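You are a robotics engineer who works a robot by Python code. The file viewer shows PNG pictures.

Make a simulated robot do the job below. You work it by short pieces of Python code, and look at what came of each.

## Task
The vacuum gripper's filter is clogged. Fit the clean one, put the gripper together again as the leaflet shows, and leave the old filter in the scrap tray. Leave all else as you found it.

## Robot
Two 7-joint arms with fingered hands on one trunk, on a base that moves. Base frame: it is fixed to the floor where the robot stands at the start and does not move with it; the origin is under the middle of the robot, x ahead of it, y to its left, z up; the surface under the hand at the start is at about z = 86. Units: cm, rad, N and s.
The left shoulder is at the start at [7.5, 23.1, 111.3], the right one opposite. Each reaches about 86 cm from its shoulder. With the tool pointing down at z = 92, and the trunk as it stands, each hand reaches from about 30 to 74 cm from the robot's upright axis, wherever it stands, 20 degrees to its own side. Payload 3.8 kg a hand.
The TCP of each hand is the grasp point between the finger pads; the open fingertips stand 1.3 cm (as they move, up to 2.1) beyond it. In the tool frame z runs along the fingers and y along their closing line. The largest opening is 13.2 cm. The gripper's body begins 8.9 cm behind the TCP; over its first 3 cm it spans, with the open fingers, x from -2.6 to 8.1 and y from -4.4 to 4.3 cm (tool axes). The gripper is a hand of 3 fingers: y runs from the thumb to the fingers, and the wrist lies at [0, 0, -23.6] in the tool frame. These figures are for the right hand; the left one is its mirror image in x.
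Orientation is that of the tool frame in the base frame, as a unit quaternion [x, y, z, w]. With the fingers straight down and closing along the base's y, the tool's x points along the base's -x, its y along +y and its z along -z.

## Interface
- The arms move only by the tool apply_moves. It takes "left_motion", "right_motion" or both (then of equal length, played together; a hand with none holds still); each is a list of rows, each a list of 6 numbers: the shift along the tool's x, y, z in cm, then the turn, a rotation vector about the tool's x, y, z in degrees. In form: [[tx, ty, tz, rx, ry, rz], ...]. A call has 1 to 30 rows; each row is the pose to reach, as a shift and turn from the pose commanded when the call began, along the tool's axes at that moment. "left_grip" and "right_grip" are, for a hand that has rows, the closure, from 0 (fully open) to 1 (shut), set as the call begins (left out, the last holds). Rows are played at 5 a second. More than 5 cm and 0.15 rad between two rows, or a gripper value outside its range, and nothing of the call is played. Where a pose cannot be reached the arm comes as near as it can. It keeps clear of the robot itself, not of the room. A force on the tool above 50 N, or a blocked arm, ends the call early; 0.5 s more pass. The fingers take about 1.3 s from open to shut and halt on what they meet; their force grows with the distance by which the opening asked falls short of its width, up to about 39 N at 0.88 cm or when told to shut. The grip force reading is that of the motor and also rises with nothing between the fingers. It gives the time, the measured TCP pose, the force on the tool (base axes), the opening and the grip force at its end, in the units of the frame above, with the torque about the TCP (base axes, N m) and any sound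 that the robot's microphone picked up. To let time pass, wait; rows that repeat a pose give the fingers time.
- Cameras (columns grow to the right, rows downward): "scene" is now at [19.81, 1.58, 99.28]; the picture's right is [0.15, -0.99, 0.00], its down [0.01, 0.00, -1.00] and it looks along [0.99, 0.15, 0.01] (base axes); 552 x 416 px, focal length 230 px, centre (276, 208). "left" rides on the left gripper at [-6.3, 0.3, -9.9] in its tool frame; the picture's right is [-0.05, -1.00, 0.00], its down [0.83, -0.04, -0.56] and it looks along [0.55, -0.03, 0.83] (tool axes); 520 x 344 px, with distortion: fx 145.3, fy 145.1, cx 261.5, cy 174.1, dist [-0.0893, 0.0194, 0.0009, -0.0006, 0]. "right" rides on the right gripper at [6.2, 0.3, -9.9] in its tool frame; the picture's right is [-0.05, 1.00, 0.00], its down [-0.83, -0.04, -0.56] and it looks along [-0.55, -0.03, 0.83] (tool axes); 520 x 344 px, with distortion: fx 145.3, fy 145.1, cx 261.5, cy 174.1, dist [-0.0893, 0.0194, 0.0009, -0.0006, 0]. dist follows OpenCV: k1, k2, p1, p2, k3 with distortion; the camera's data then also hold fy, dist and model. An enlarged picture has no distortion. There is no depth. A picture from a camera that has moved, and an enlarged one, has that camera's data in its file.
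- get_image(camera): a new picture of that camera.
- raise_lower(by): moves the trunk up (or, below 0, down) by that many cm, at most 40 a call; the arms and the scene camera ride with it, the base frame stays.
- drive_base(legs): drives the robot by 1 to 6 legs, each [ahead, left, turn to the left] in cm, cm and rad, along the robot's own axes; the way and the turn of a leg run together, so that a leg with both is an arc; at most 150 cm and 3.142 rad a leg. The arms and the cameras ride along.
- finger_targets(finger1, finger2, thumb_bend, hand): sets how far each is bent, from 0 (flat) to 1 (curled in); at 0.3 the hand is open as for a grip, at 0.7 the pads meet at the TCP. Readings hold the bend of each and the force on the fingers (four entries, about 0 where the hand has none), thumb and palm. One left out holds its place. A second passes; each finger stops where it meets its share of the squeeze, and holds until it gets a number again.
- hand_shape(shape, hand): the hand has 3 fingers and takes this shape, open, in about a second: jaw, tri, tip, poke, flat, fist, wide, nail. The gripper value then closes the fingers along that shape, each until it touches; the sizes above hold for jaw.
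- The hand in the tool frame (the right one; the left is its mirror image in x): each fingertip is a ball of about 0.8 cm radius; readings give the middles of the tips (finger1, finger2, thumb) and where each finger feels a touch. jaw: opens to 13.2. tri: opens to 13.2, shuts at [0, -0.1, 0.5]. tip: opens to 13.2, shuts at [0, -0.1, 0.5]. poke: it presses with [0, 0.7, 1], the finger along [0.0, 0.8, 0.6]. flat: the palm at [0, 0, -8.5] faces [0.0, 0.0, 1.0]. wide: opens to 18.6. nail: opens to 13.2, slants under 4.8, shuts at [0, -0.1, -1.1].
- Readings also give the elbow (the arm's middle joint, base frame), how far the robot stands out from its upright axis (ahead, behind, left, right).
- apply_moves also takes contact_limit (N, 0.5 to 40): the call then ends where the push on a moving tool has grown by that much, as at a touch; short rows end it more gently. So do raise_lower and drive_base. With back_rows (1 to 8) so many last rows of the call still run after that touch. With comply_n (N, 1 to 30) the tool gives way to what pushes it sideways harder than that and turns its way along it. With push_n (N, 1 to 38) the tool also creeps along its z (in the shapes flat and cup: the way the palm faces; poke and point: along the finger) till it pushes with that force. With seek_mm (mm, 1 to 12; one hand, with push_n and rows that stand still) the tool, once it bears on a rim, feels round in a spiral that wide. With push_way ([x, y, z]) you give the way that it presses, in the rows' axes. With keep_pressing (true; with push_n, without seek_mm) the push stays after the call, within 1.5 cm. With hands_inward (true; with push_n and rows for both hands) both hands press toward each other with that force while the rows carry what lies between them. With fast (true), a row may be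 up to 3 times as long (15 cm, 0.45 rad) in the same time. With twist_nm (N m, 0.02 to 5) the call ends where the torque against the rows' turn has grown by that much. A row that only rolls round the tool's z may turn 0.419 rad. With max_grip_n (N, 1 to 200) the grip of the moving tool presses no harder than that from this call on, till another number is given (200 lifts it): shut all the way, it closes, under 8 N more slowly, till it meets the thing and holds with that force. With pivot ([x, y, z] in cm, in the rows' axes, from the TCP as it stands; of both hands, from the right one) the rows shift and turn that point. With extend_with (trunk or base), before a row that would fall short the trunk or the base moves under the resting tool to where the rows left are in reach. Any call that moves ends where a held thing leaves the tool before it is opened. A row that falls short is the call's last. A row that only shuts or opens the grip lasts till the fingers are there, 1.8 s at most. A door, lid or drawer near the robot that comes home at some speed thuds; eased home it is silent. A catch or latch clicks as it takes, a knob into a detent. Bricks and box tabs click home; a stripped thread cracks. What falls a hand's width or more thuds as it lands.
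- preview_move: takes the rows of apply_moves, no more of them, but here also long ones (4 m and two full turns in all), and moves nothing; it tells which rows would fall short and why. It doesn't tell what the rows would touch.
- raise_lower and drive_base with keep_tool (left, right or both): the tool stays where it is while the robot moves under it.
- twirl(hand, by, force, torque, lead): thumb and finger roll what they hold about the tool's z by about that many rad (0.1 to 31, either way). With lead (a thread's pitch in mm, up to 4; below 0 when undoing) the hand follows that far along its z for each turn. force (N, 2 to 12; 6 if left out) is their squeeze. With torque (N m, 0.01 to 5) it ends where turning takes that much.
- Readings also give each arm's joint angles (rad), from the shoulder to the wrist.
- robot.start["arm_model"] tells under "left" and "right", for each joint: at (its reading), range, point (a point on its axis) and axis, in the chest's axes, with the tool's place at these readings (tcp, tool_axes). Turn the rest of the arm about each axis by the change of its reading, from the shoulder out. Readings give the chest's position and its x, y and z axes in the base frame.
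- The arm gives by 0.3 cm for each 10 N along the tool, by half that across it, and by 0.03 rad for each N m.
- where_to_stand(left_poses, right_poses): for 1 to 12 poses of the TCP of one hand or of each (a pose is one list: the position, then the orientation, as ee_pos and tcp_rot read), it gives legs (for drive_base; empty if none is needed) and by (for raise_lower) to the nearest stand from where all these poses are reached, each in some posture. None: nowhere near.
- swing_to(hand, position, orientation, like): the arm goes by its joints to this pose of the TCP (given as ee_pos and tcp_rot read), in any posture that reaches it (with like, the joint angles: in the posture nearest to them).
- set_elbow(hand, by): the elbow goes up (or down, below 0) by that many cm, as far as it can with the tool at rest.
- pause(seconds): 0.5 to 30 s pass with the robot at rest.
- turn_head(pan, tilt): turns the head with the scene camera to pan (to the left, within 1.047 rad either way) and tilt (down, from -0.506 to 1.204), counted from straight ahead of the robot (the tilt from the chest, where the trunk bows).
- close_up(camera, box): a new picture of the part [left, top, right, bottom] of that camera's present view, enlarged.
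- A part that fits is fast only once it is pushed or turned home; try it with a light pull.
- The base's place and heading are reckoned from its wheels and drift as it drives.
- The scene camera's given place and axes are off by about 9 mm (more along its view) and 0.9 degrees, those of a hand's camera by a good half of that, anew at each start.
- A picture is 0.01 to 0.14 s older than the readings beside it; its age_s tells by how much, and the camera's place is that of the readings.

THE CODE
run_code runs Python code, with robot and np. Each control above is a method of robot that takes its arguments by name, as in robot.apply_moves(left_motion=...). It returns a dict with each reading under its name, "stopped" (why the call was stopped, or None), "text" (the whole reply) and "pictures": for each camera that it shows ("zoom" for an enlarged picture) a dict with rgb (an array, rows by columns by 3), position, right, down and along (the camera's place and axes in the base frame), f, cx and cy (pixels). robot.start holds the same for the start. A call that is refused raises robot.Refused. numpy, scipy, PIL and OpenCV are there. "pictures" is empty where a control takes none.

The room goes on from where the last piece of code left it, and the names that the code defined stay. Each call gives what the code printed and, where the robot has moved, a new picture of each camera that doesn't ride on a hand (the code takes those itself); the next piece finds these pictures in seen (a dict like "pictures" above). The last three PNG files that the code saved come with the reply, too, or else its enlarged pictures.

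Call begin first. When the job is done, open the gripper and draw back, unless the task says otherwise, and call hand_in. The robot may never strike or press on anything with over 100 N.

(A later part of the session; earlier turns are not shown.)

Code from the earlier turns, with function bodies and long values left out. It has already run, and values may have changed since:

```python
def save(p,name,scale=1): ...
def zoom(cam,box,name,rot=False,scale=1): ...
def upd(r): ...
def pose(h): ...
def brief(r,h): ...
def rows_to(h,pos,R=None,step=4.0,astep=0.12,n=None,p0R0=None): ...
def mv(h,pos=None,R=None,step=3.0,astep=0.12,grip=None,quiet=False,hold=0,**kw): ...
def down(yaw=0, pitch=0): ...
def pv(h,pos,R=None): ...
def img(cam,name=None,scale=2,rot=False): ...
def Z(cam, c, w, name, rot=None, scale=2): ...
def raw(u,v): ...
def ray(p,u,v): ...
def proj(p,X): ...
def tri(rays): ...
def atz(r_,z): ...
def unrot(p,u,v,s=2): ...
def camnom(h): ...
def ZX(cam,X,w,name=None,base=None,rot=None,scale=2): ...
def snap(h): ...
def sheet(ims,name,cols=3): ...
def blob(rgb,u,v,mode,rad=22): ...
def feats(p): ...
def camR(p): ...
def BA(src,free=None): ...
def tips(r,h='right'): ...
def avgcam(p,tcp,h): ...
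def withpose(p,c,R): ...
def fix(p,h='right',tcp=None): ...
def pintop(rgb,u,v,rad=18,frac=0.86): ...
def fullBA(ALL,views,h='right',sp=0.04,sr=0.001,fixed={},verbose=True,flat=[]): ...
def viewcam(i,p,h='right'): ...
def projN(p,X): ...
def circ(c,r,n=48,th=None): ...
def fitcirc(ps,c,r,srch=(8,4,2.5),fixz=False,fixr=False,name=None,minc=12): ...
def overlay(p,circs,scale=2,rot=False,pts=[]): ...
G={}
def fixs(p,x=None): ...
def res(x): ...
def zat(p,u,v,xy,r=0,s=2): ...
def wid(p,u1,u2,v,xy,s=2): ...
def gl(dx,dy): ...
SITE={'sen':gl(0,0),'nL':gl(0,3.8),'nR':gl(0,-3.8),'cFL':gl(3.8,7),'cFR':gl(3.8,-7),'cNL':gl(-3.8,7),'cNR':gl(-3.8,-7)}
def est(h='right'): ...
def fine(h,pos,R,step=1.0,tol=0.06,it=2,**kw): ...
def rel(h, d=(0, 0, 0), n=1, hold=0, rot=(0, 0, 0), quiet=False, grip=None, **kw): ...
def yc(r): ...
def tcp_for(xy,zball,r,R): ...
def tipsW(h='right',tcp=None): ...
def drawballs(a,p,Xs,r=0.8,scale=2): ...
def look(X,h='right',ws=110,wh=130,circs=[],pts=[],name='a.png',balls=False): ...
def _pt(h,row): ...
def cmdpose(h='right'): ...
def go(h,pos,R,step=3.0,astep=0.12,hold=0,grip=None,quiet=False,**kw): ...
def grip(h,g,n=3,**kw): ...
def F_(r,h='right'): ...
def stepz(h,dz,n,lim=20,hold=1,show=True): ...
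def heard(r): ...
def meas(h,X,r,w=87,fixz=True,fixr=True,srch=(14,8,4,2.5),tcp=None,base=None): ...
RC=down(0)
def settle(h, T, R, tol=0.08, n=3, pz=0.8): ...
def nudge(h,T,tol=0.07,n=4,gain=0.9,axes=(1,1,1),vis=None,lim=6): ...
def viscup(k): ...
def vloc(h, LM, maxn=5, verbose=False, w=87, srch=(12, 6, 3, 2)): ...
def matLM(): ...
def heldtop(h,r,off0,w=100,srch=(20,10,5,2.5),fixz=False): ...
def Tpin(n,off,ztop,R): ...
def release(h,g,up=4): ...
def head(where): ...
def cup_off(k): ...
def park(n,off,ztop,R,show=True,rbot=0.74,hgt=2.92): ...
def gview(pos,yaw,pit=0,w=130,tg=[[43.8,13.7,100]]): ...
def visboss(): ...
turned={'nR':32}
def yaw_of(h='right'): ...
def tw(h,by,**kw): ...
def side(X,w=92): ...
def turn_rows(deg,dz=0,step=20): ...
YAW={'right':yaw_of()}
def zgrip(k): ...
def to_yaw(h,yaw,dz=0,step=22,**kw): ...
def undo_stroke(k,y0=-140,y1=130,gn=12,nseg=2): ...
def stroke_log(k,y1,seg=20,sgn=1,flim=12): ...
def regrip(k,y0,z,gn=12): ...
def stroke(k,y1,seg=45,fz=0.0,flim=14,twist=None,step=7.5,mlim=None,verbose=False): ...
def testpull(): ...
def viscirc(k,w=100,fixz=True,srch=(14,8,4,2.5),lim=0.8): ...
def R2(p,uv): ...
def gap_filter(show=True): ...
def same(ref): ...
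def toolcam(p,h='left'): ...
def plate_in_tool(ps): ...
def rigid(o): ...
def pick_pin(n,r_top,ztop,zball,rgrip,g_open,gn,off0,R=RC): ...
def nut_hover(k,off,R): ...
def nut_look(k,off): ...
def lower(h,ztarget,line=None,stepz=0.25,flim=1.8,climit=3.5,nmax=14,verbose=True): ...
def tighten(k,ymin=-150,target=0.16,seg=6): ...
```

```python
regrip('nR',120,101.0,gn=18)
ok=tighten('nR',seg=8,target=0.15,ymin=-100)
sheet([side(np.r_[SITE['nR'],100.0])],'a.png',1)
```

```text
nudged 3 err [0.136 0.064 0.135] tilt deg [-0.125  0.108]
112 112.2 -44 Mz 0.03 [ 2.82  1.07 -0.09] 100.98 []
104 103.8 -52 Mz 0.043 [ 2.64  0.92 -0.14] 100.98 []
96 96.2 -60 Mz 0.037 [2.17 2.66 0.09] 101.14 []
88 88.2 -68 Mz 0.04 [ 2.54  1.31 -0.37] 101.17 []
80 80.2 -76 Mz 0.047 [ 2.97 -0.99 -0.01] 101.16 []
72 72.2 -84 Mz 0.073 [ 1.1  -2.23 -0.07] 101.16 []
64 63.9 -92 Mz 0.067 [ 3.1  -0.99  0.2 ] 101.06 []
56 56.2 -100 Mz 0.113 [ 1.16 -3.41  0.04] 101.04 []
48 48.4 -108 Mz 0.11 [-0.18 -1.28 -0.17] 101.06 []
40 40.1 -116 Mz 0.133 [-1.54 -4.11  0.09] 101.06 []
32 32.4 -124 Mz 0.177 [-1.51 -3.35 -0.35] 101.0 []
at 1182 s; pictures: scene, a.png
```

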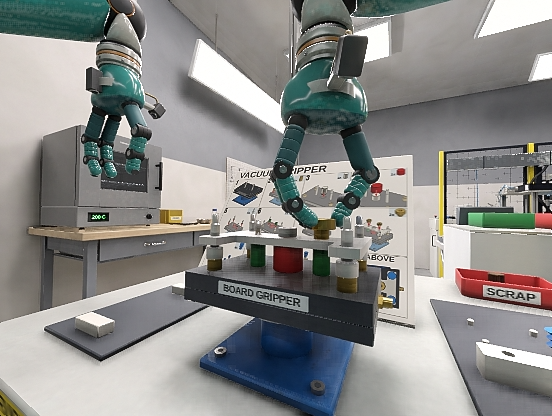

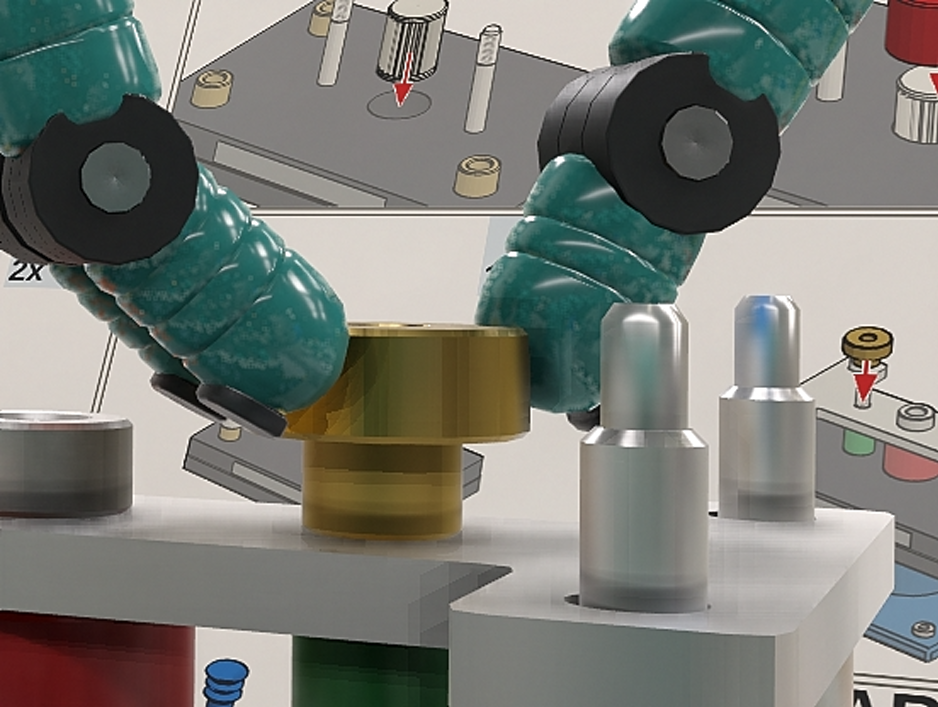

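```python
regrip('nR',-80,100.92,gn=20)
ok=tighten('nR',seg=4,target=0.185,ymin=-103)
sheet([side(np.r_[SITE['nR'],100.0])],'a.png',1)
```

```text
nudged 0 err [-0.004 -0.009  0.02 ] tilt deg [-0.049  0.034]
-84 -84.0 -128 Mz 0.047 [-0.38  2.45  1.31] 100.8 []
-88 -87.7 -132 Mz 0.09 [-0.21  2.84  0.15] 100.83 []
-92 -91.8 -136 Mz 0.13 [-1.42  0.47  0.11] 100.81 []
-96 -95.8 -140 Mz 0.15 [0.11 0.28 0.1 ] 100.82 []
-100 -99.8 -144 Mz 0.163 [-0.34  0.03 -2.82] 100.85 []
-104 -103.8 -148 Mz 0.17 [-0.33  2.53 -2.82] 100.86 []
at 1203 s; pictures: scene, a.png
```

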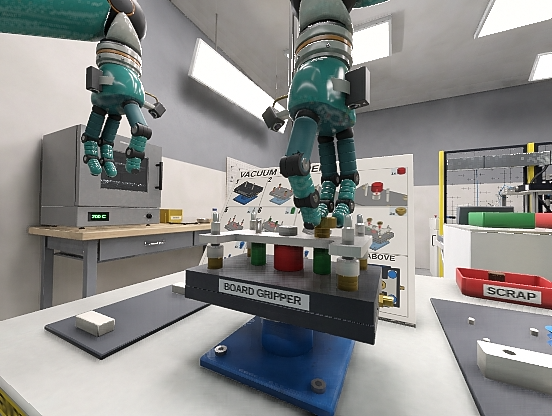

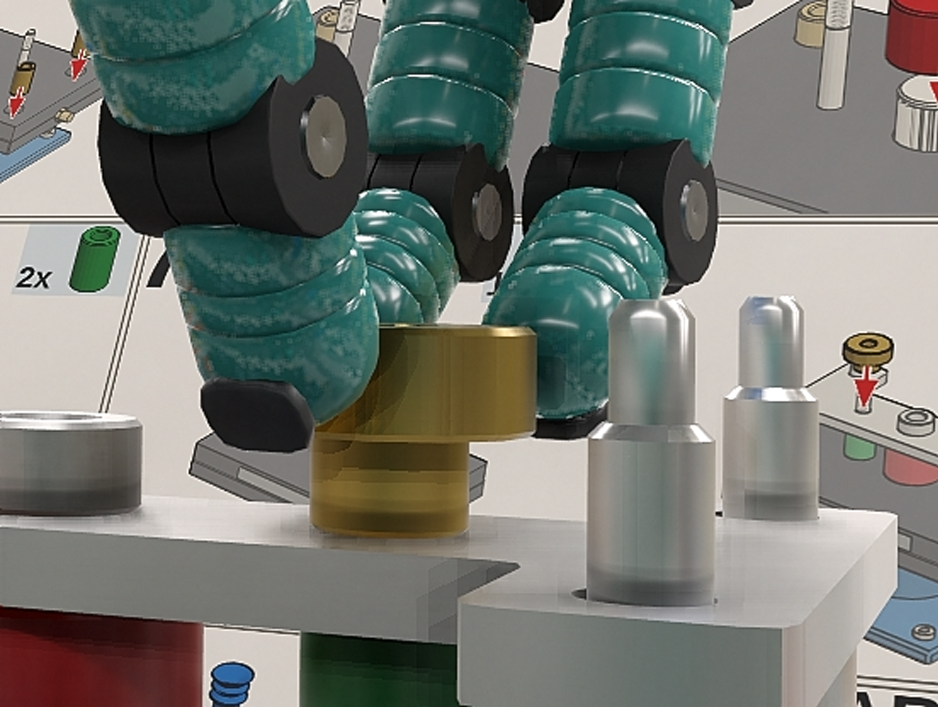

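```python
ok=tighten('nR',seg=4,target=0.2,ymin=-111)
release('right',0.71,up=6)
to_yaw('right',-30)
go('right',[52,-14,106],RC,quiet=True); head('m')
offN=pick_pin('c3',1.36,88.80,88.28,1.4,0.70,12,[0,0.05])
go('right',[57,-20,100],RC,quiet=True)
go('right',[50,-6,107],down(-45),quiet=True); head('g')
RN2=down(-60)
Ti=nut_hover('nL',offN,RN2); nut_look('nL',offN)
```

```text
-108 -107.4 -152 Mz 0.17 [ 2.01  1.76 -0.74] 100.83 []
-112 -111.6 -156 Mz 0.19 [ 1.48  0.64 -0.72] 100.85 []
  released, opening 3.9 None []
  nudged 0 err [ 0.026 -0.053  0.107] tilt deg [0.028 0.106]
  nudged 4 err [ 0.057 -0.056 -0.038] tilt deg [0.027 0.13 ]
right t 1230.1 stop: None | ee_pos=[58.84, -24.39, 88.71] tcp_rot=[0.0, 1.0, 0.001, 0.0] ft_force=[-0.1, 1.7, -0.3] moment=[0.01, -0.01, -0.01] opening=2.11 grip_force=8.5
   > right joints allow a turn about the tool's z of: [3.84, -2.094]
   tips [[1.23, 1.76, 0.5], [-1.13, 1.71, 0.54], [0.02, -1.92, 0.43]] ff [3.6, 4.0, 0.0, 0.0, 7.1, 0.1]
  held top in tool [ 0.015  0.105 -0.127] 0.76 44
  nudged 3 err [-0.014  0.003 -0.001] tilt deg [ 0.122 -0.07 ]
  nudged 1 err [ 0.043 -0.017  0.04 ] tilt deg [-0.009 -0.094]
    b [0.145 0.09 ] 0.6 21
    s [ 0.015 -0.02 ] 0.17 36
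  vloc ['s'] [ 0.011 -0.008  0.011]
top-site [ 0.043 -0.017] 102.98994226104124 vloc [ 0.011 -0.008  0.011]
at 1246 s; pictures: scene, a.png
```

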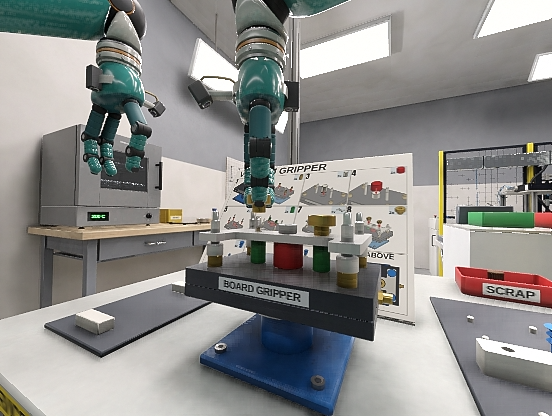

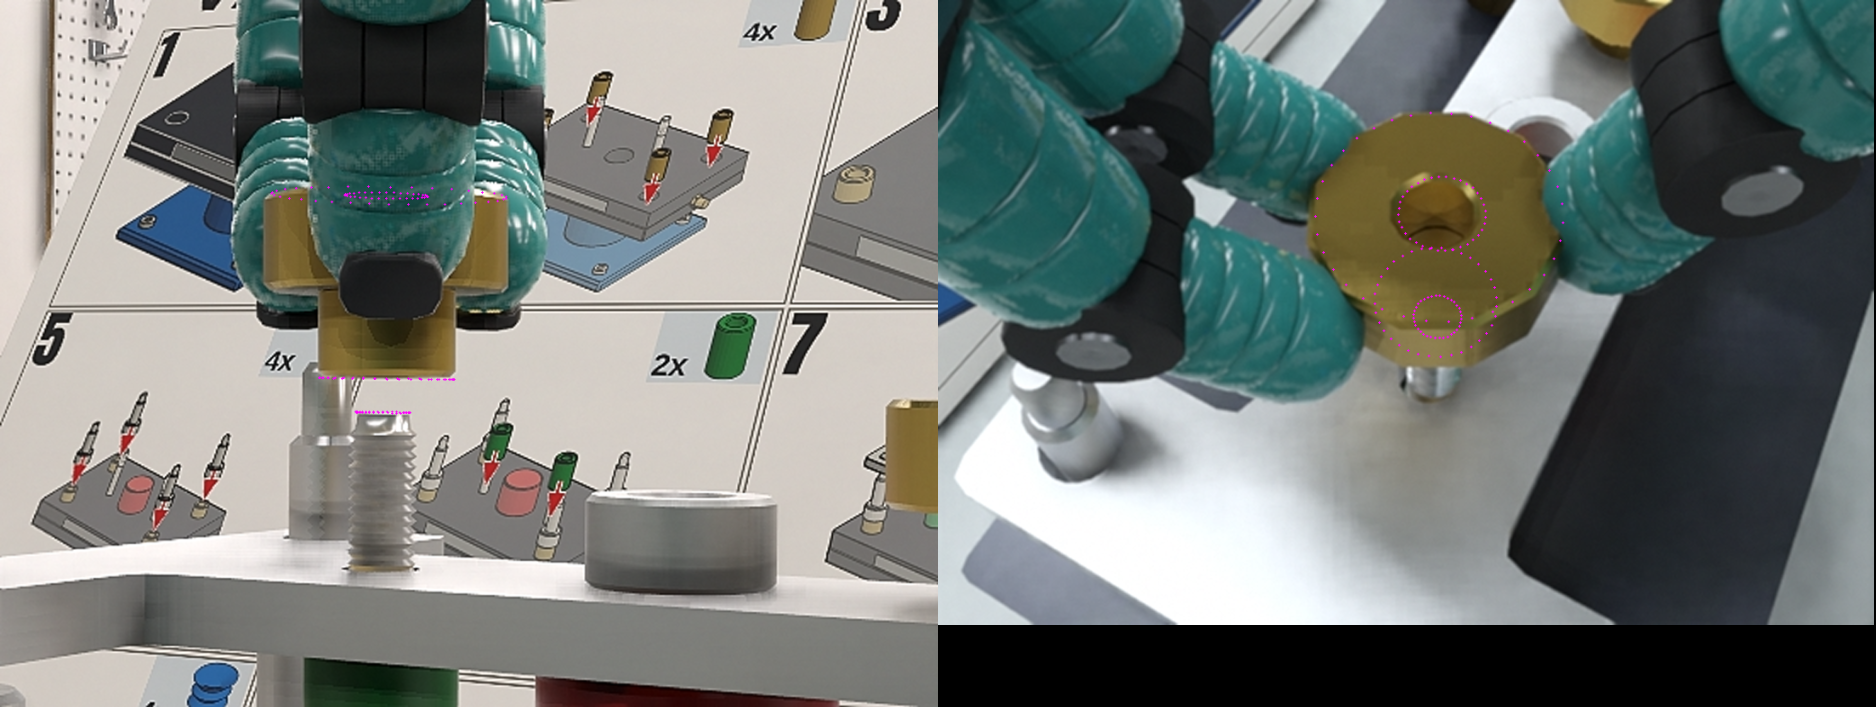

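```python
r=lower('right',Ti[2]-0.05,line=Ti[:2]+[-0.02,0.0])
A=side(np.r_[SITE['nL'],100.0])
assert est()[0][2]<Ti[2]+0.2
YAW['right']=yaw_of(); turned['nL']=1420
regrip('nL',130,101.2,gn=10)
rel('right',(0,0,-0.06),hold=1,quiet=True)
r=stroke('nL',-140,seg=30,fz=1.5,mlim=0.13,verbose=True,flim=9)
sheet([A,side(np.r_[SITE['nL'],100.0])],'a.png',2)
```

```text
[ 43.746  17.417 102.557] [ 0.15  0.59 -0.39] False []
   [ 43.834  17.543 102.263] [ 0.17 -0.05 -0.31] False []
   [ 43.773  17.459 102.086] [ 0.59  0.28 -0.54] False []
   [ 43.741  17.457 101.884] [-0.06  0.42 -0.84] False []
   [ 43.794  17.407 101.666] [-0.07 -0.07 -0.29] False []
   [ 43.7    17.465 101.433] [ 0.44 -0.96 -0.74] False []
   [ 43.748  17.472 101.143] [ 1.01 -2.91  0.47] False []
   [ 43.737  17.44  101.133] [0.98 0.58 1.76] False []
   [ 43.738  17.439 101.124] [ 0.81 -0.24  2.48] False []
  nudged 0 err [-0.021 -0.012  0.055] tilt deg [-0.241 -0.029]
   [100.     0.38  -0.48   1.14   0.04 101.3 ] 2.08 None []
   [ 70.     1.06  -1.94   1.23  -0.02 101.25] 2.08 None []
   [ 40.     0.23  -0.32   0.29   0.01 101.25] 2.1 None []
   [ 10.    -0.83  -2.67   4.65   0.04 101.21] 2.1 None []
   [-20.    -0.15  -2.95   4.04   0.05 101.11] 2.05 None []
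   [-50.    -1.85  -0.75   2.17   0.02 101.11] 2.03 None []
   [-80.    -1.06   1.81   0.54   0.01 101.16] 2.02 None []
   [-110.     -1.58    0.17    1.8     0.02  101.18] 2.09 None []
   [-140.     -0.33   -0.1     0.27    0.02  101.2 ] 2.09 None []
  stroke to -140 turned 1150 maxF [1.85 2.95 4.65] Mz [ 0.04 -0.02  0.01  0.04  0.05  0.02  0.01  0.02  0.02] z 101.2
at 1278 s; pictures: scene, a.png
```

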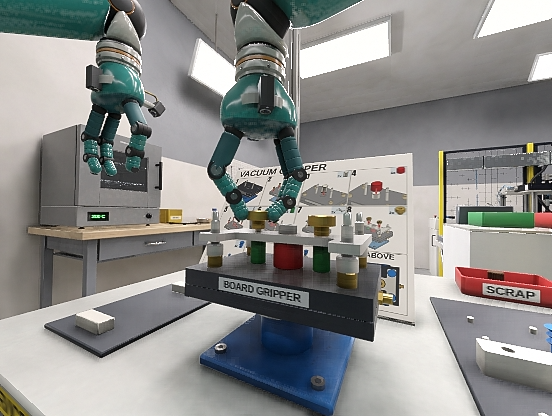

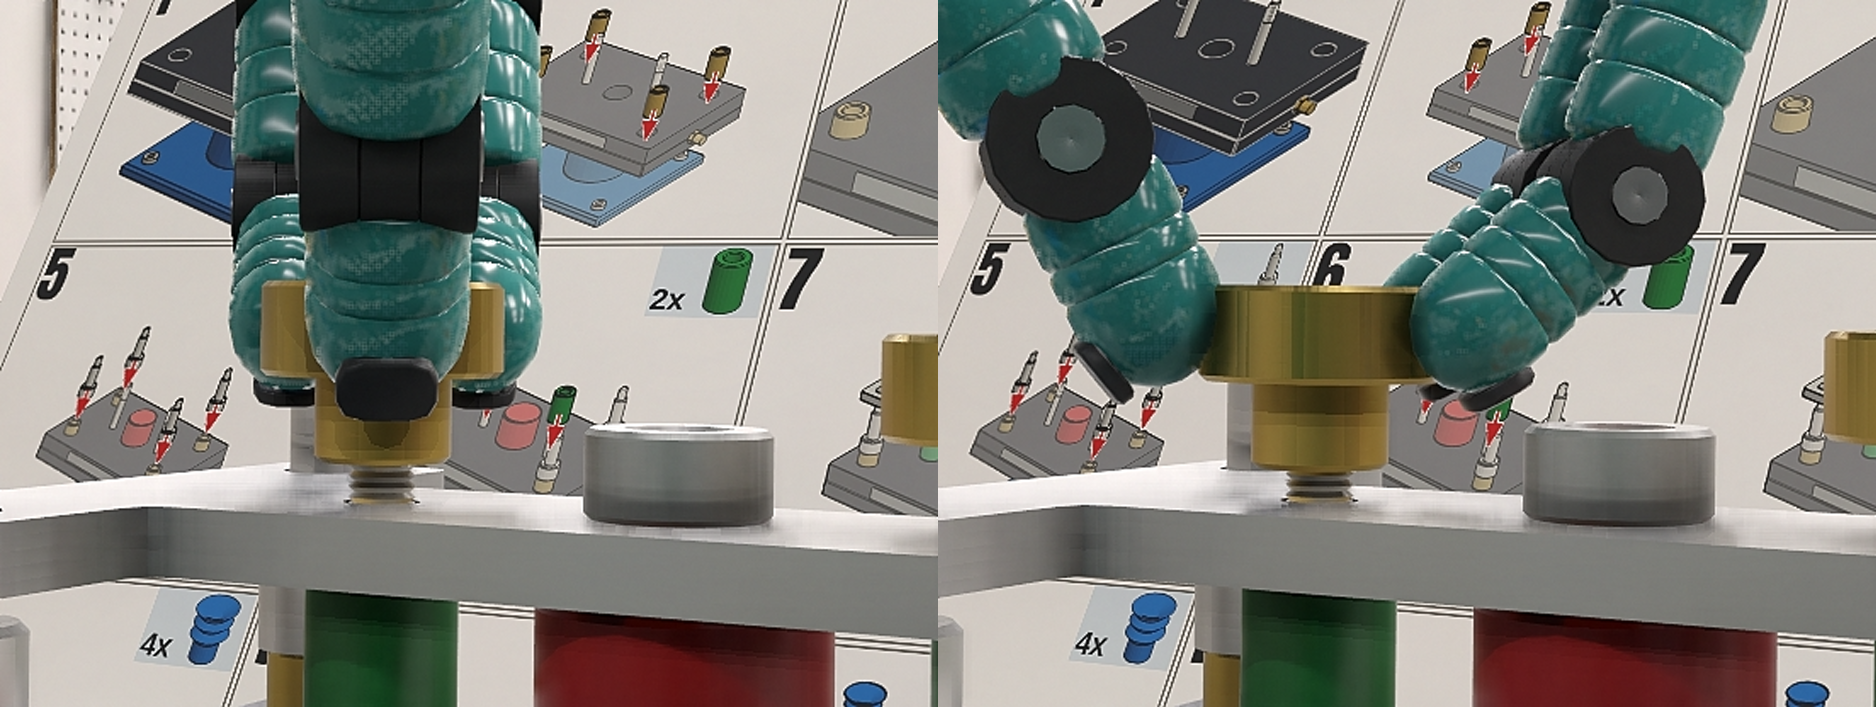

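```python
for s_ in range(3):
    regrip('nL',130,max(zgrip('nL'),101.05),gn=12)
    r=stroke('nL',-140,seg=45,fz=0.0,mlim=0.12,flim=10)
    if YAW['right']>-139: break
A=side(np.r_[SITE['nL'],100.0])
regrip('nL',130,101.05,gn=16)
r=stroke('nL',-100,seg=23,fz=0.0,mlim=0.09,flim=10)
sheet([A,side(np.r_[SITE['nL'],100.0])],'a.png',2)
```

```text
nudged 3 err [-0.048 -0.074  0.04 ] tilt deg [-0.038 -0.057]
  stroke to -140 turned 880 maxF [3.23 2.48 0.47] Mz [0.03 0.03 0.06 0.04 0.08 0.02] z 101.13
  nudged 3 err [ 0.046 -0.017  0.07 ] tilt deg [-0.113  0.055]
  stroke to -140 turned 610 maxF [5.08 4.91 2.19] Mz [ 0.03  0.03  0.04  0.01 -0.01  0.04] z 101.04
  nudged 0 err [ 0.05   0.041 -0.038] tilt deg [-0.045 -0.002]
  stroke to -140 turned 340 maxF [3.14 3.35 1.32] Mz [0.05 0.04 0.05 0.01 0.04 0.06] z 100.96
  nudged 3 err [ 0.036 -0.008 -0.137] tilt deg [-0.211  0.062]
  stroke to -100 turned 110 maxF [4.11 3.92 2.05] Mz [0.05 0.   0.04 0.05 0.02 0.01 0.02 0.02 0.03 0.03] z 100.89
at 1368 s; pictures: scene, a.png
```

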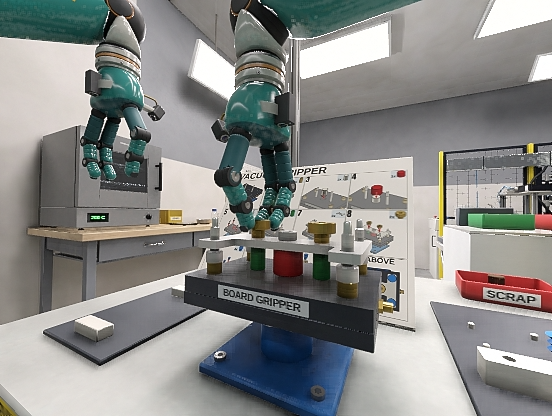

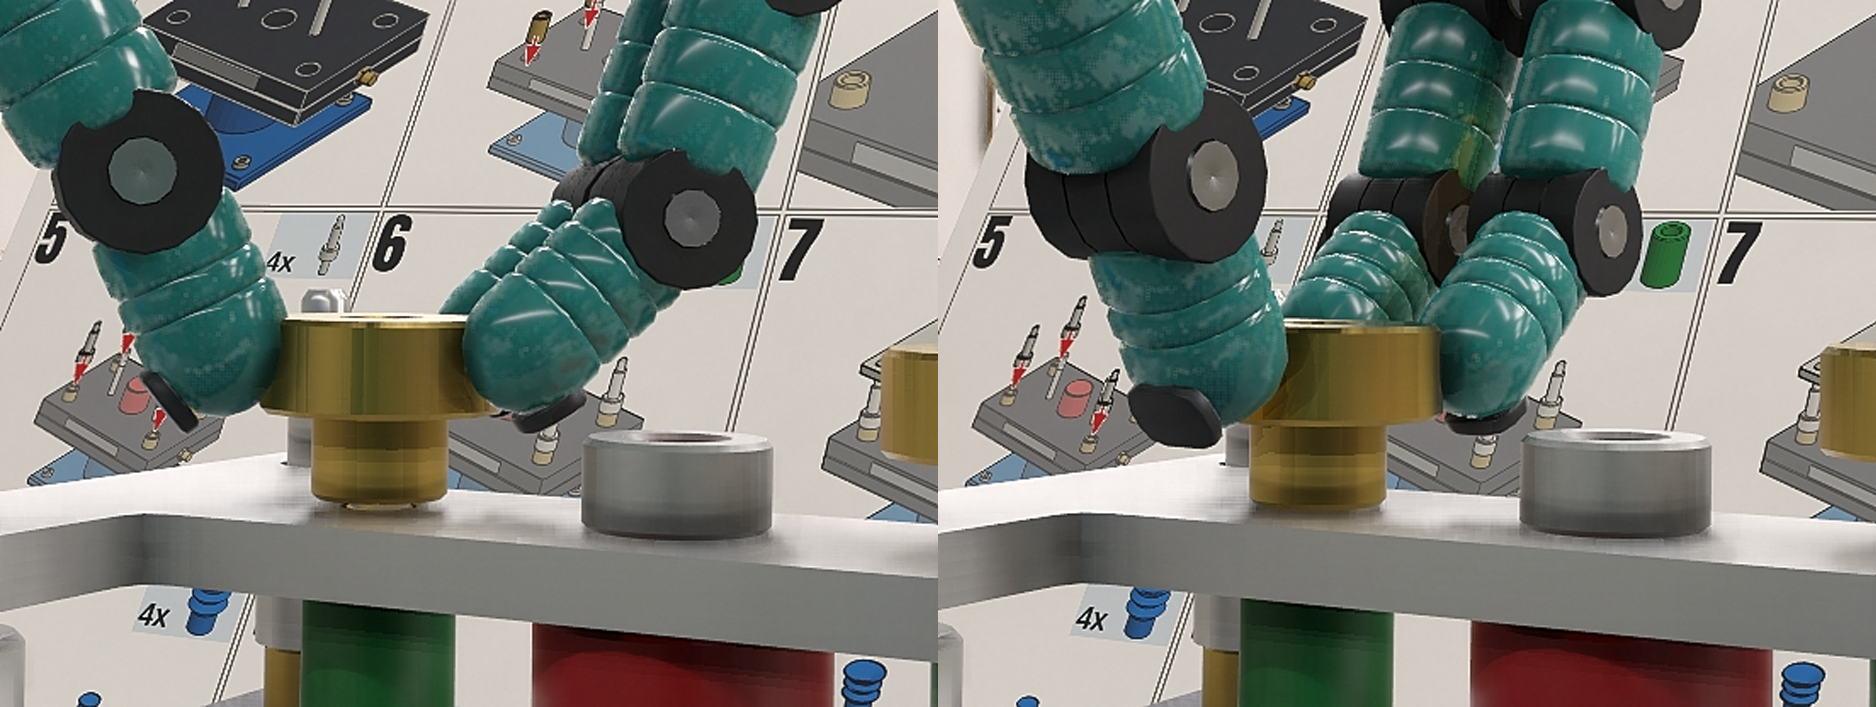

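```python
regrip('nL',70,101.0,gn=20)
r=stroke('nL',10,seg=20,fz=0.0,mlim=0.10,flim=10)
ok=tighten('nL',seg=7,target=0.18,ymin=-125); print(ok)
sheet([side(np.r_[SITE['nL'],100.0])],'a.png',1)
```

```text
nudged 2 err [-0.058 -0.068 -0.068] tilt deg [0.001 0.115]
  stroke to 10 turned 50 maxF [1.77 1.37 3.95] Mz [0.03 0.03 0.02] z 100.9
3 3.1 43 Mz 0.027 [2.16 1.01 0.11] 100.9 []
-4 -4.0 36 Mz 0.03 [-0.71 -0.61 -0.06] 101.02 []
-11 -10.9 29 Mz 0.043 [-1.11  2.8  -0.37] 101.0 []
-18 -17.7 22 Mz 0.043 [ 0.83  1.52 -2.23] 101.03 []
-25 -25.0 15 Mz 0.03 [ 0.29  0.33 -0.81] 101.0 []
-32 -31.8 8 Mz 0.05 [0.2  0.33 0.19] 101.0 []
-39 -38.6 1 Mz 0.05 [-1.18 -0.64 -2.88] 100.93 []
-46 -45.8 -6 Mz 0.07 [-0.93 -0.89 -0.57] 100.92 []
-53 -52.9 -13 Mz 0.067 [-1.1  -0.63 -0.05] 100.9 []
-60 -59.8 -20 Mz 0.097 [-0.52 -0.03  0.02] 100.89 []
-67 -66.6 -27 Mz 0.1 [-0.59 -0.1  -0.86] 100.9 []
-74 -73.6 -34 Mz 0.123 [-1.6   1.79 -2.89] 100.92 []
-81 -80.9 -41 Mz 0.16 [ 2.11  1.71 -0.1 ] 100.9 []
-88 -87.6 -48 Mz 0.173 [ 0.66 -2.09 -0.19] 100.89 []
-95 -94.6 -55 Mz 0.187 [-0.1  -0.74 -0.23] 100.89 []
True
at 1416 s; pictures: scene, a.png
```

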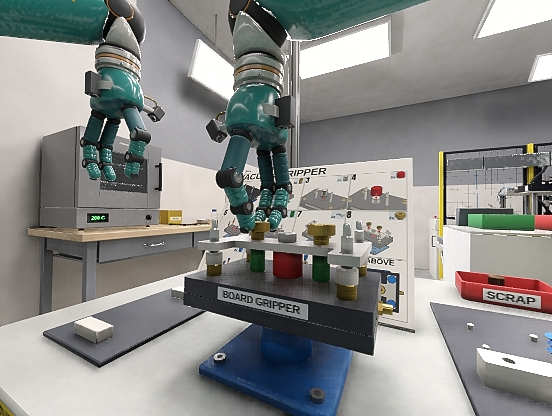

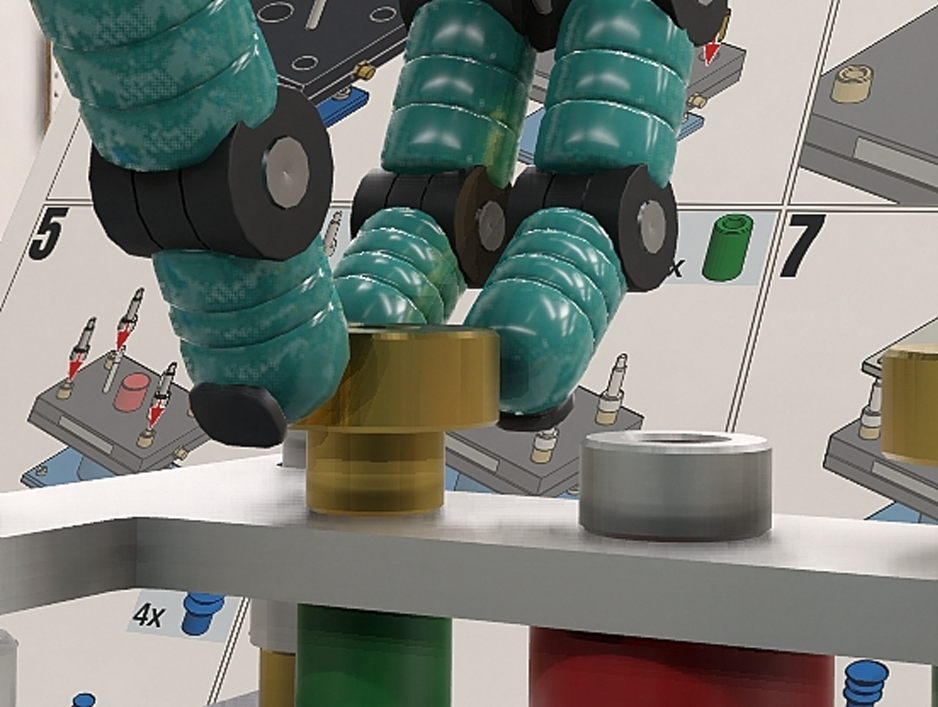

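```python
release('right',0.71,up=3.5)
go('right',np.r_[SITE['nR'],104.3],down(-80),step=1.5,quiet=True); YAW['right']=-80
go('right',np.r_[SITE['nR'],102.0],down(-80),step=0.8,quiet=True,contact_limit=4)
regrip('nR',-80,100.92,gn=20)
ok=tighten('nR',seg=3,target=0.16,ymin=-100)
release('right',0.71,up=6)
upd(robot.hand_shape(shape='jaw',hand='right'))
go('right',[46,4,107],down(-40),quiet=True,grip=0.68)
go('right',[52,-10,106],RC,quiet=True); head('m')
offC=pick_pin('b1',1.245,89.60,88.45,1.05,0.68,15,[0,0.25])
p,Rt,b=est(); top=p+Rt.apply(offC)
ps,ph=look(top-[0,0,1.6],ws=92,wh=110,circs=[np.r_[top,1.245],np.r_[top-[0,0,2.9],0.74]])
```

```text
released, opening 3.99 None []
  nudged 0 err [-0.009  0.041 -0.054] tilt deg [0.098 0.043]
-83 -82.8 -159 Mz 0.15 [-2.15 -2.31  0.28] 100.86 []
-86 -85.4 -162 Mz 0.183 [-2.64 -1.87 -0.14] 100.98 []
  released, opening 3.86 None []
  nudged 0 err [ 0.03   0.011 -0.002] tilt deg [-0.01   0.304]
  nudged 1 err [-0.058 -0.056 -0.052] tilt deg [-0.01   0.217]
right t 1450.2 stop: None | ee_pos=[53.61, -12.44, 88.96] tcp_rot=[0.001, 1.0, 0.002, 0.0] ft_force=[0.0, -1.4, 0.1] moment=[-0.02, 0.01, 0.01] opening=1.64 grip_force=10.3
   > right joints allow a turn about the tool's z of: [3.491, -2.443]
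   tips [[1.21, 1.55, 0.33], [-1.22, 1.57, 0.48], [0.0, -1.5, 0.3]] ff [4.1, 4.3, 0.1, 0.1, 8.9, 0.0]
  held top in tool [-0.094  0.313 -0.728] 0.52 48
at 1452 s; pictures: scene, a.png
```

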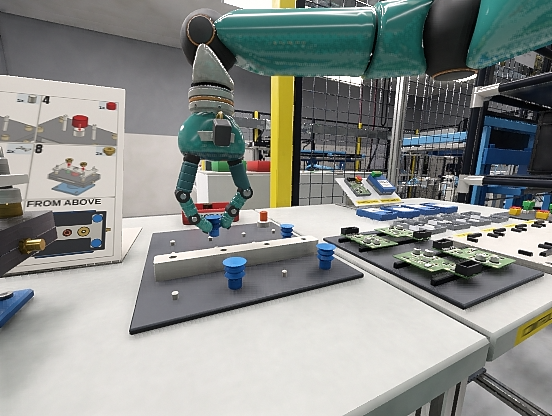

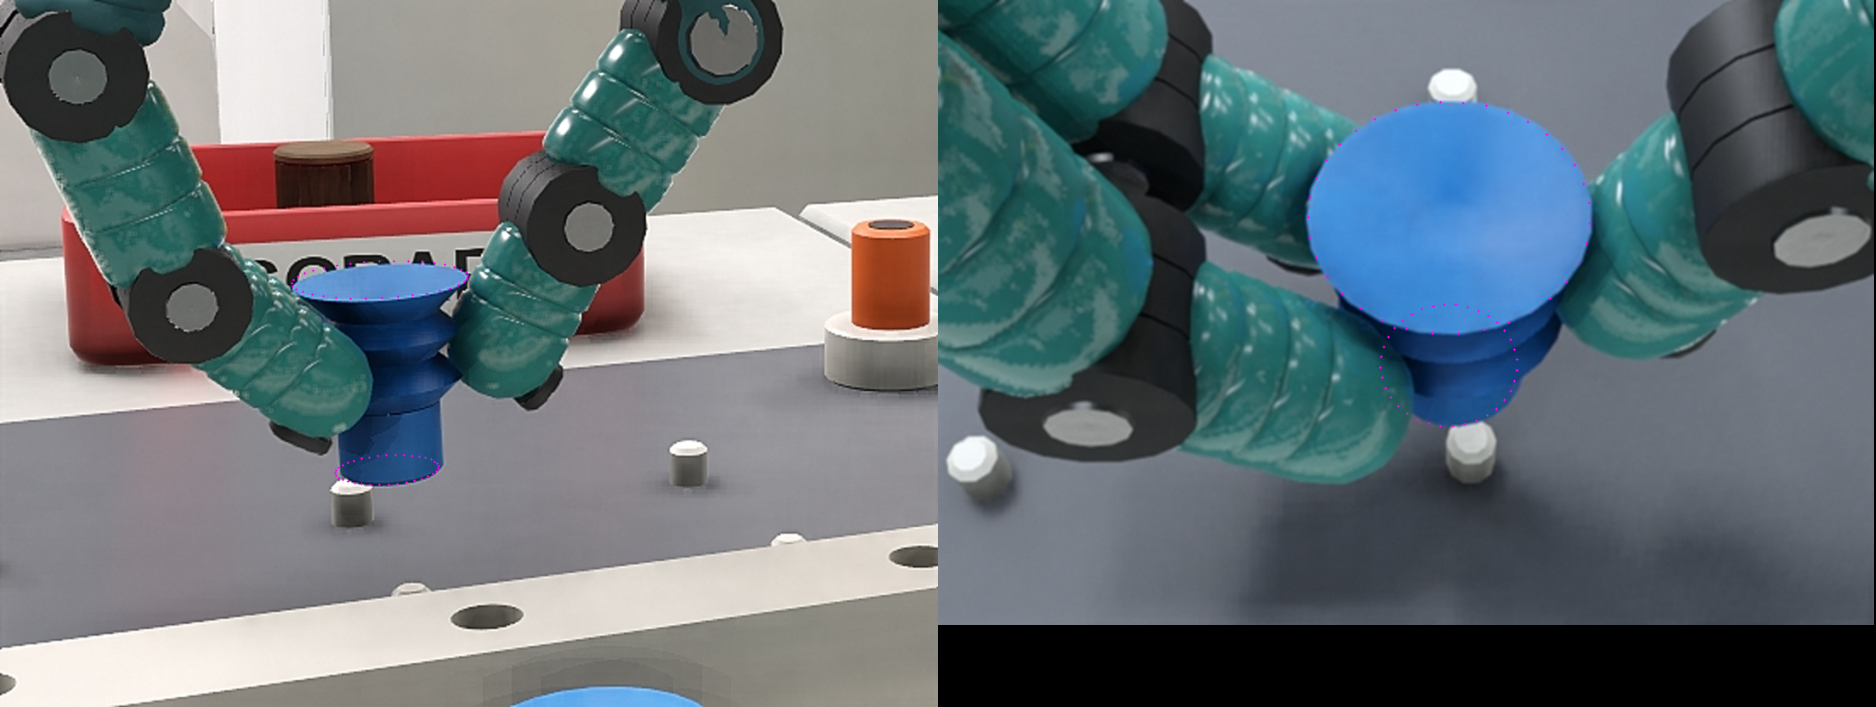

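```python
def cup_hover(k,off,R=RC):
    p=est()[0]
    go('right',[p[0],p[1],100],R,quiet=True)
    go('right',[48,-8,108],R,quiet=True); head('g')
    Ti=np.r_[SITE[k],102.99]-R.apply(off)
    go('right',np.r_[Ti[:2],108],R,quiet=True)
    go('right',Ti+[0,0,3.2],R,step=1,quiet=True,hold=1,contact_limit=3)
    G['tmp']=np.r_[SITE[k],101.2,0.24]; v=viscirc('tmp',w=87,srch=(16,8,4,2))
    nudge('right',Ti+[0,0,3.2],tol=0.08,gain=0.7,axes=(1,1,0),n=3)
    print('  nipple seen at',v())
    rel('right',(0,0,Ti[2]+1.45-est()[0][2]),n=6,hold=2,quiet=True,contact_limit=3)
    nudge('right',Ti+[0,0,1.45],tol=0.06,gain=0.7,axes=(1,1,0),n=3)
    return Ti
def cup_look(k,off,name='a.png'):
    p,Rt,b=est(); top=p+Rt.apply(off); print('top-site',top[:2]-SITE[k],top[2])
    return look(np.r_[SITE[k],101.5],ws=92,wh=130,circs=[np.r_[top,1.245],np.r_[top-[0,0,2.9],0.74],np.r_[SITE[k],101.2,0.24]],name=name)
Ti=cup_hover('cFL',offC); cup_look('cFL',offC)
```

```text
nudged 1 err [-0.001 -0.08   0.105] tilt deg [-0.014  0.189]
  nipple seen at [-0.023 -0.052  0.   ]
  nudged 1 err [ 0.043 -0.007 -0.108] tilt deg [-0.047  0.187]
top-site [ 0.045 -0.01 ] 104.33268052206813
at 1464 s; pictures: scene, a.png
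```

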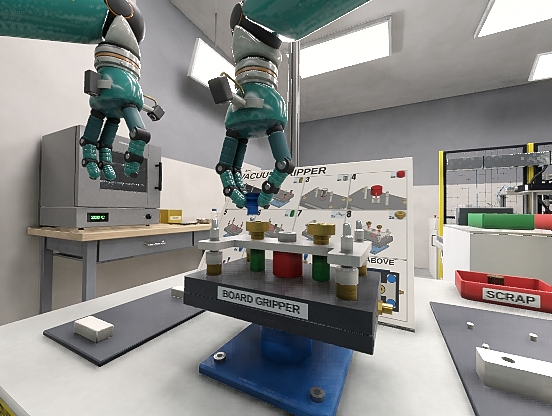

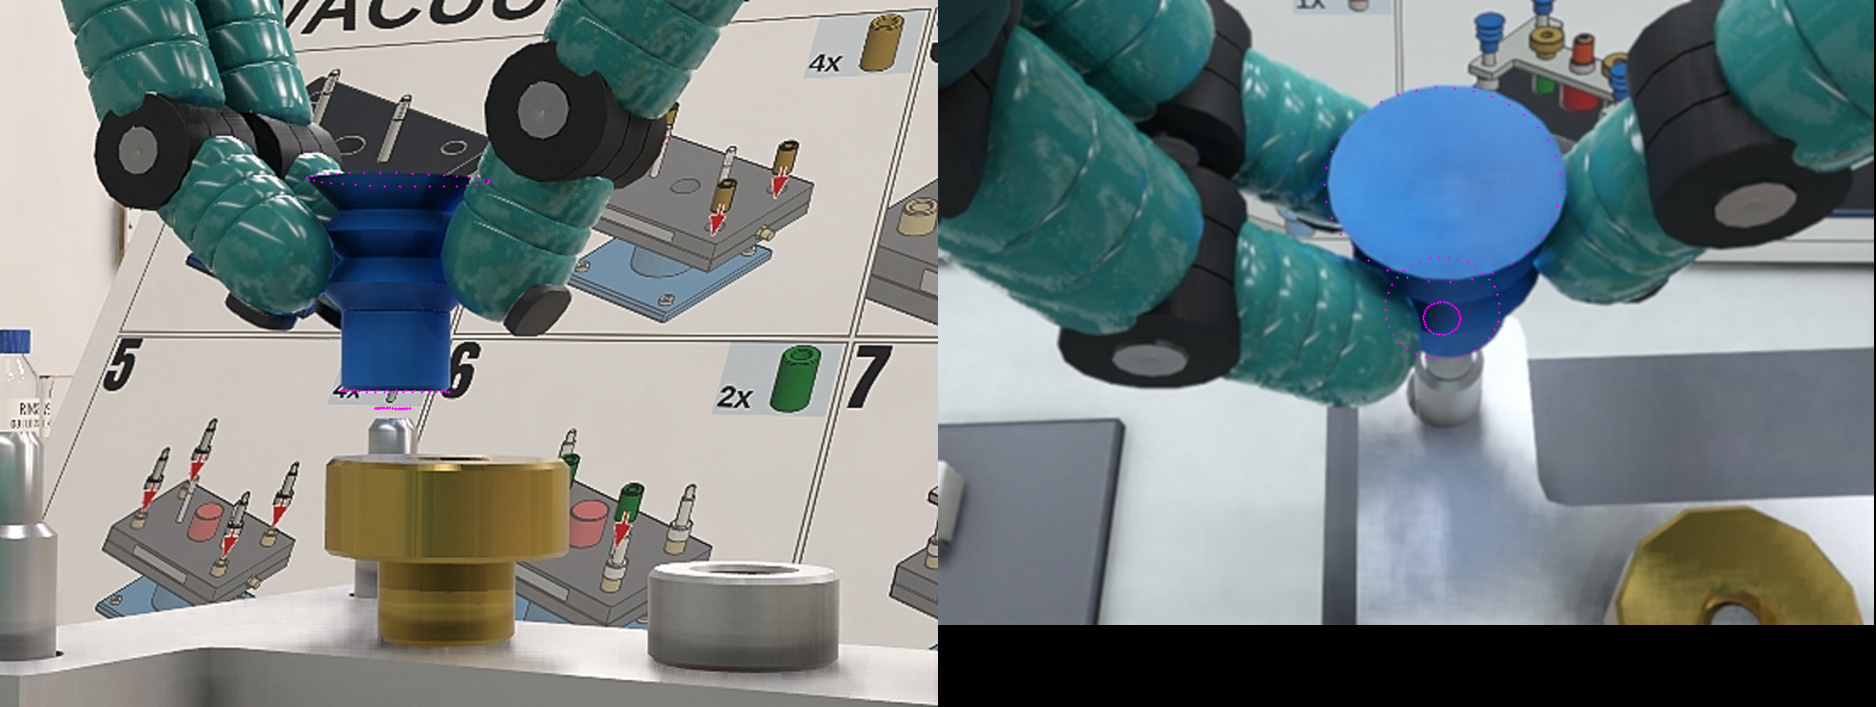

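```python
def press_home(Ti,fmax=11,nmax=12):
    r=lower('right',Ti[2]-0.05,line=Ti[:2]+[-0.02,-0.02],stepz=0.3,flim=1.5)
    snd=heard(r); f=F_(r)
    for i in range(nmax):
        e=np.clip(f[:2]*0.012,-0.05,0.05)*(np.abs(f[:2])>1.2)
        r=rel('right',(e[0],e[1],-0.08),hold=3,quiet=True); f=F_(r); snd+=heard(r)
        print('  press',est()[0]-Ti,f,r['right_opening'],r['right_grip_force'],heard(r))
        if f[2]>fmax: break
    return snd
snd=press_home(Ti,fmax=9); print(snd)
cup_look('cFL',offC)
```

```text
[ 47.631  20.326 103.275] [-0.36  0.43 -0.17] False []
   [ 47.677  20.313 102.993] [0.08 0.24 0.31] False []
   [ 47.808  20.32  102.842] [0.08 0.26 0.04] False []
   [ 47.695  20.398 102.452] [ 0.43 -0.28  0.02] False []
   [ 47.733  20.29  102.074] [1.76 0.6  2.88] True ['heard: snap']
  press [ 0.112  0.002 -0.198] [-0.55  0.33  4.57] 1.51 15.1 []
  press [ 0.091 -0.011 -0.221] [0.27 0.36 6.7 ] 1.54 14.9 []
  press [ 0.091 -0.01  -0.221] [0.03 0.62 6.72] 1.54 15.1 []
  press [ 0.091 -0.01  -0.221] [0.41 0.53 6.12] 1.54 14.5 []
  press [-0.011  0.075 -0.341] [-0.05  0.08  8.75] 1.55 14.6 []
  press [-0.037  0.062 -0.358] [ 0.25  0.05 10.23] 1.55 15.2 []
['heard: snap']
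top-site [-0.038  0.056] 102.63442106212105
at 1476 s; pictures: scene, a.png
```

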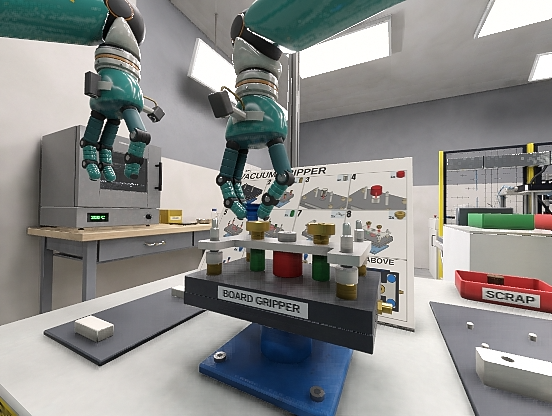

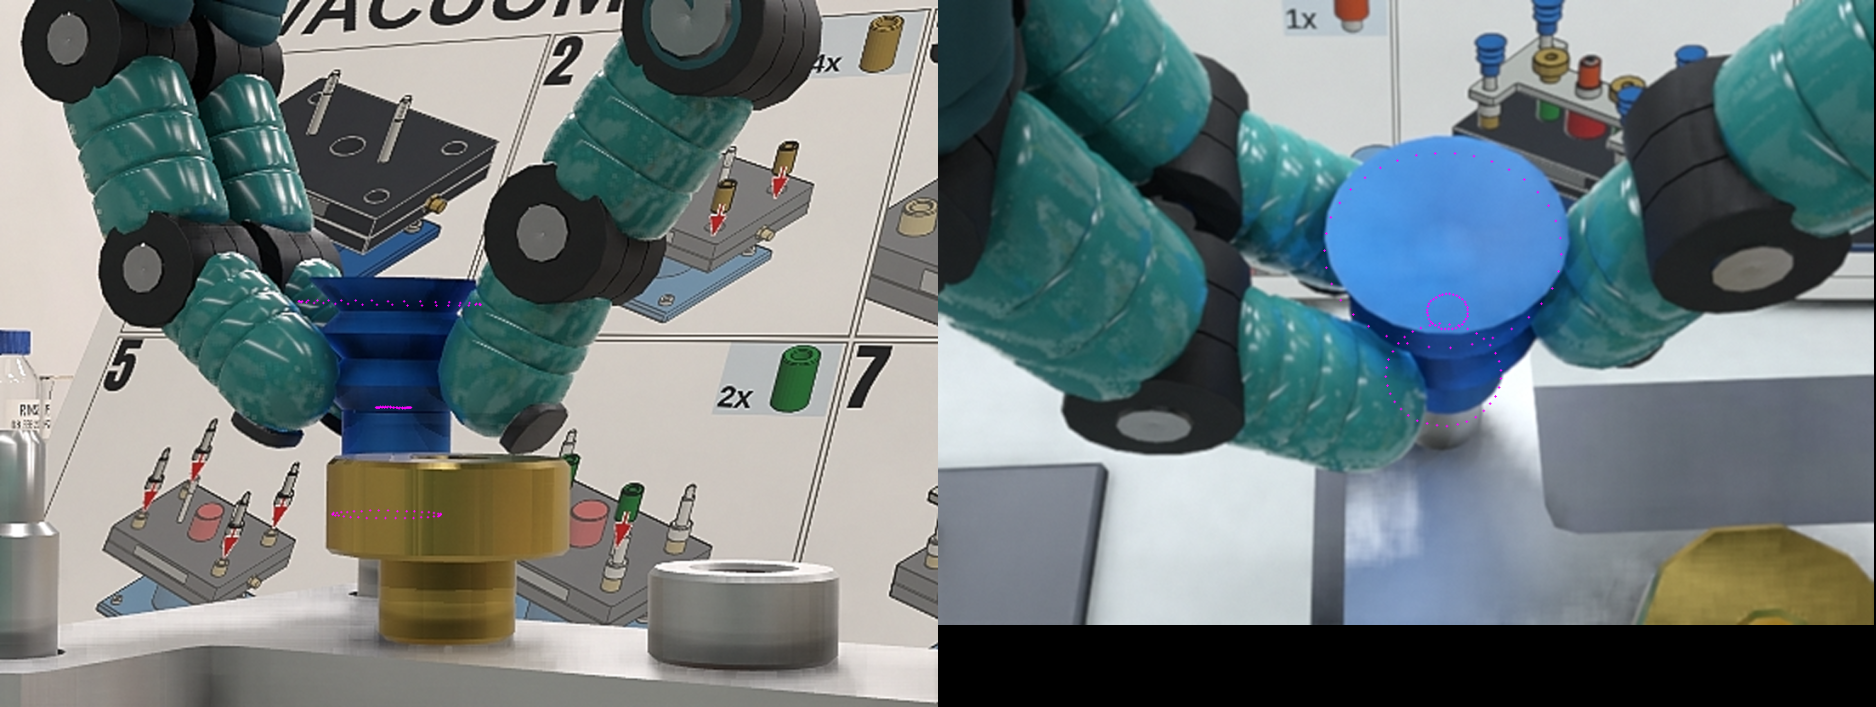

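```python
def ease_release(k,g=0.68):
    for i in range(5):
        r=rel('right',(0,0,0.08),hold=2,quiet=True)
        if F_(r)[2]<2: break
    print('  eased',F_(r),heard(r))
    release('right',g,up=4.5)
    x,m,n,ph=meas('right',G[k][:3],G[k][3],w=100,fixz=False,srch=(20,10,5,2.5)); print('  seated top vs before',x[:3]-G[k][:3],round(m,2))
ease_release('cFL')
look(np.r_[SITE['cFL'],101.5],ws=92,wh=130,circs=[G['cFL']],name='b.png')
def fetch_cup(n):
    p=est()[0]
    go('right',[p[0],p[1],108],RC,quiet=True)
    go('right',[48,-8,108],RC,quiet=True); head('m')
    return pick_pin(n,1.245,89.60,88.45,1.05,0.68,15,[0,0.25])
offC=fetch_cup('a3')
Ti=cup_hover('cNL',offC); cup_look('cNL',offC)
```

```text
eased [-0.26  0.31  2.72] []
  released, opening 4.33 None []
  seated top vs before [ 0.022 -0.013  0.049] 0.13
  nudged 2 err [ 0.02  -0.007  0.052] tilt deg [0.08  0.002]
  nudged 2 err [ 0.001 -0.019 -0.058] tilt deg [ 0.077 -0.037]
right t 1503.3 stop: None | ee_pos=[42.19, -24.09, 88.85] tcp_rot=[0.001, 1.0, 0.0, 0.001] ft_force=[0.2, -0.9, -0.2] moment=[-0.03, 0.0, 0.0] opening=1.5 grip_force=10.2
   > right joints allow a turn about the tool's z of: [3.316, -2.443]
   tips [[1.18, 1.48, 0.51], [-1.25, 1.51, 0.45], [0.01, -1.48, 0.35]] ff [4.4, 4.1, 0.0, 0.0, 9.0, 0.0]
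  held top in tool [-0.008  0.309 -0.784] 0.54 40
  nudged 3 err [ 0.036 -0.041 -0.02 ] tilt deg [ 0.07  -0.034]
  nipple seen at [-0.04   0.027  0.   ]
  nudged 3 err [ 0.043 -0.027  0.076] tilt deg [ 0.083 -0.032]
top-site [ 0.042 -0.027] 104.51589035927638
at 1520 s; pictures: scene, b.png, a.png
```

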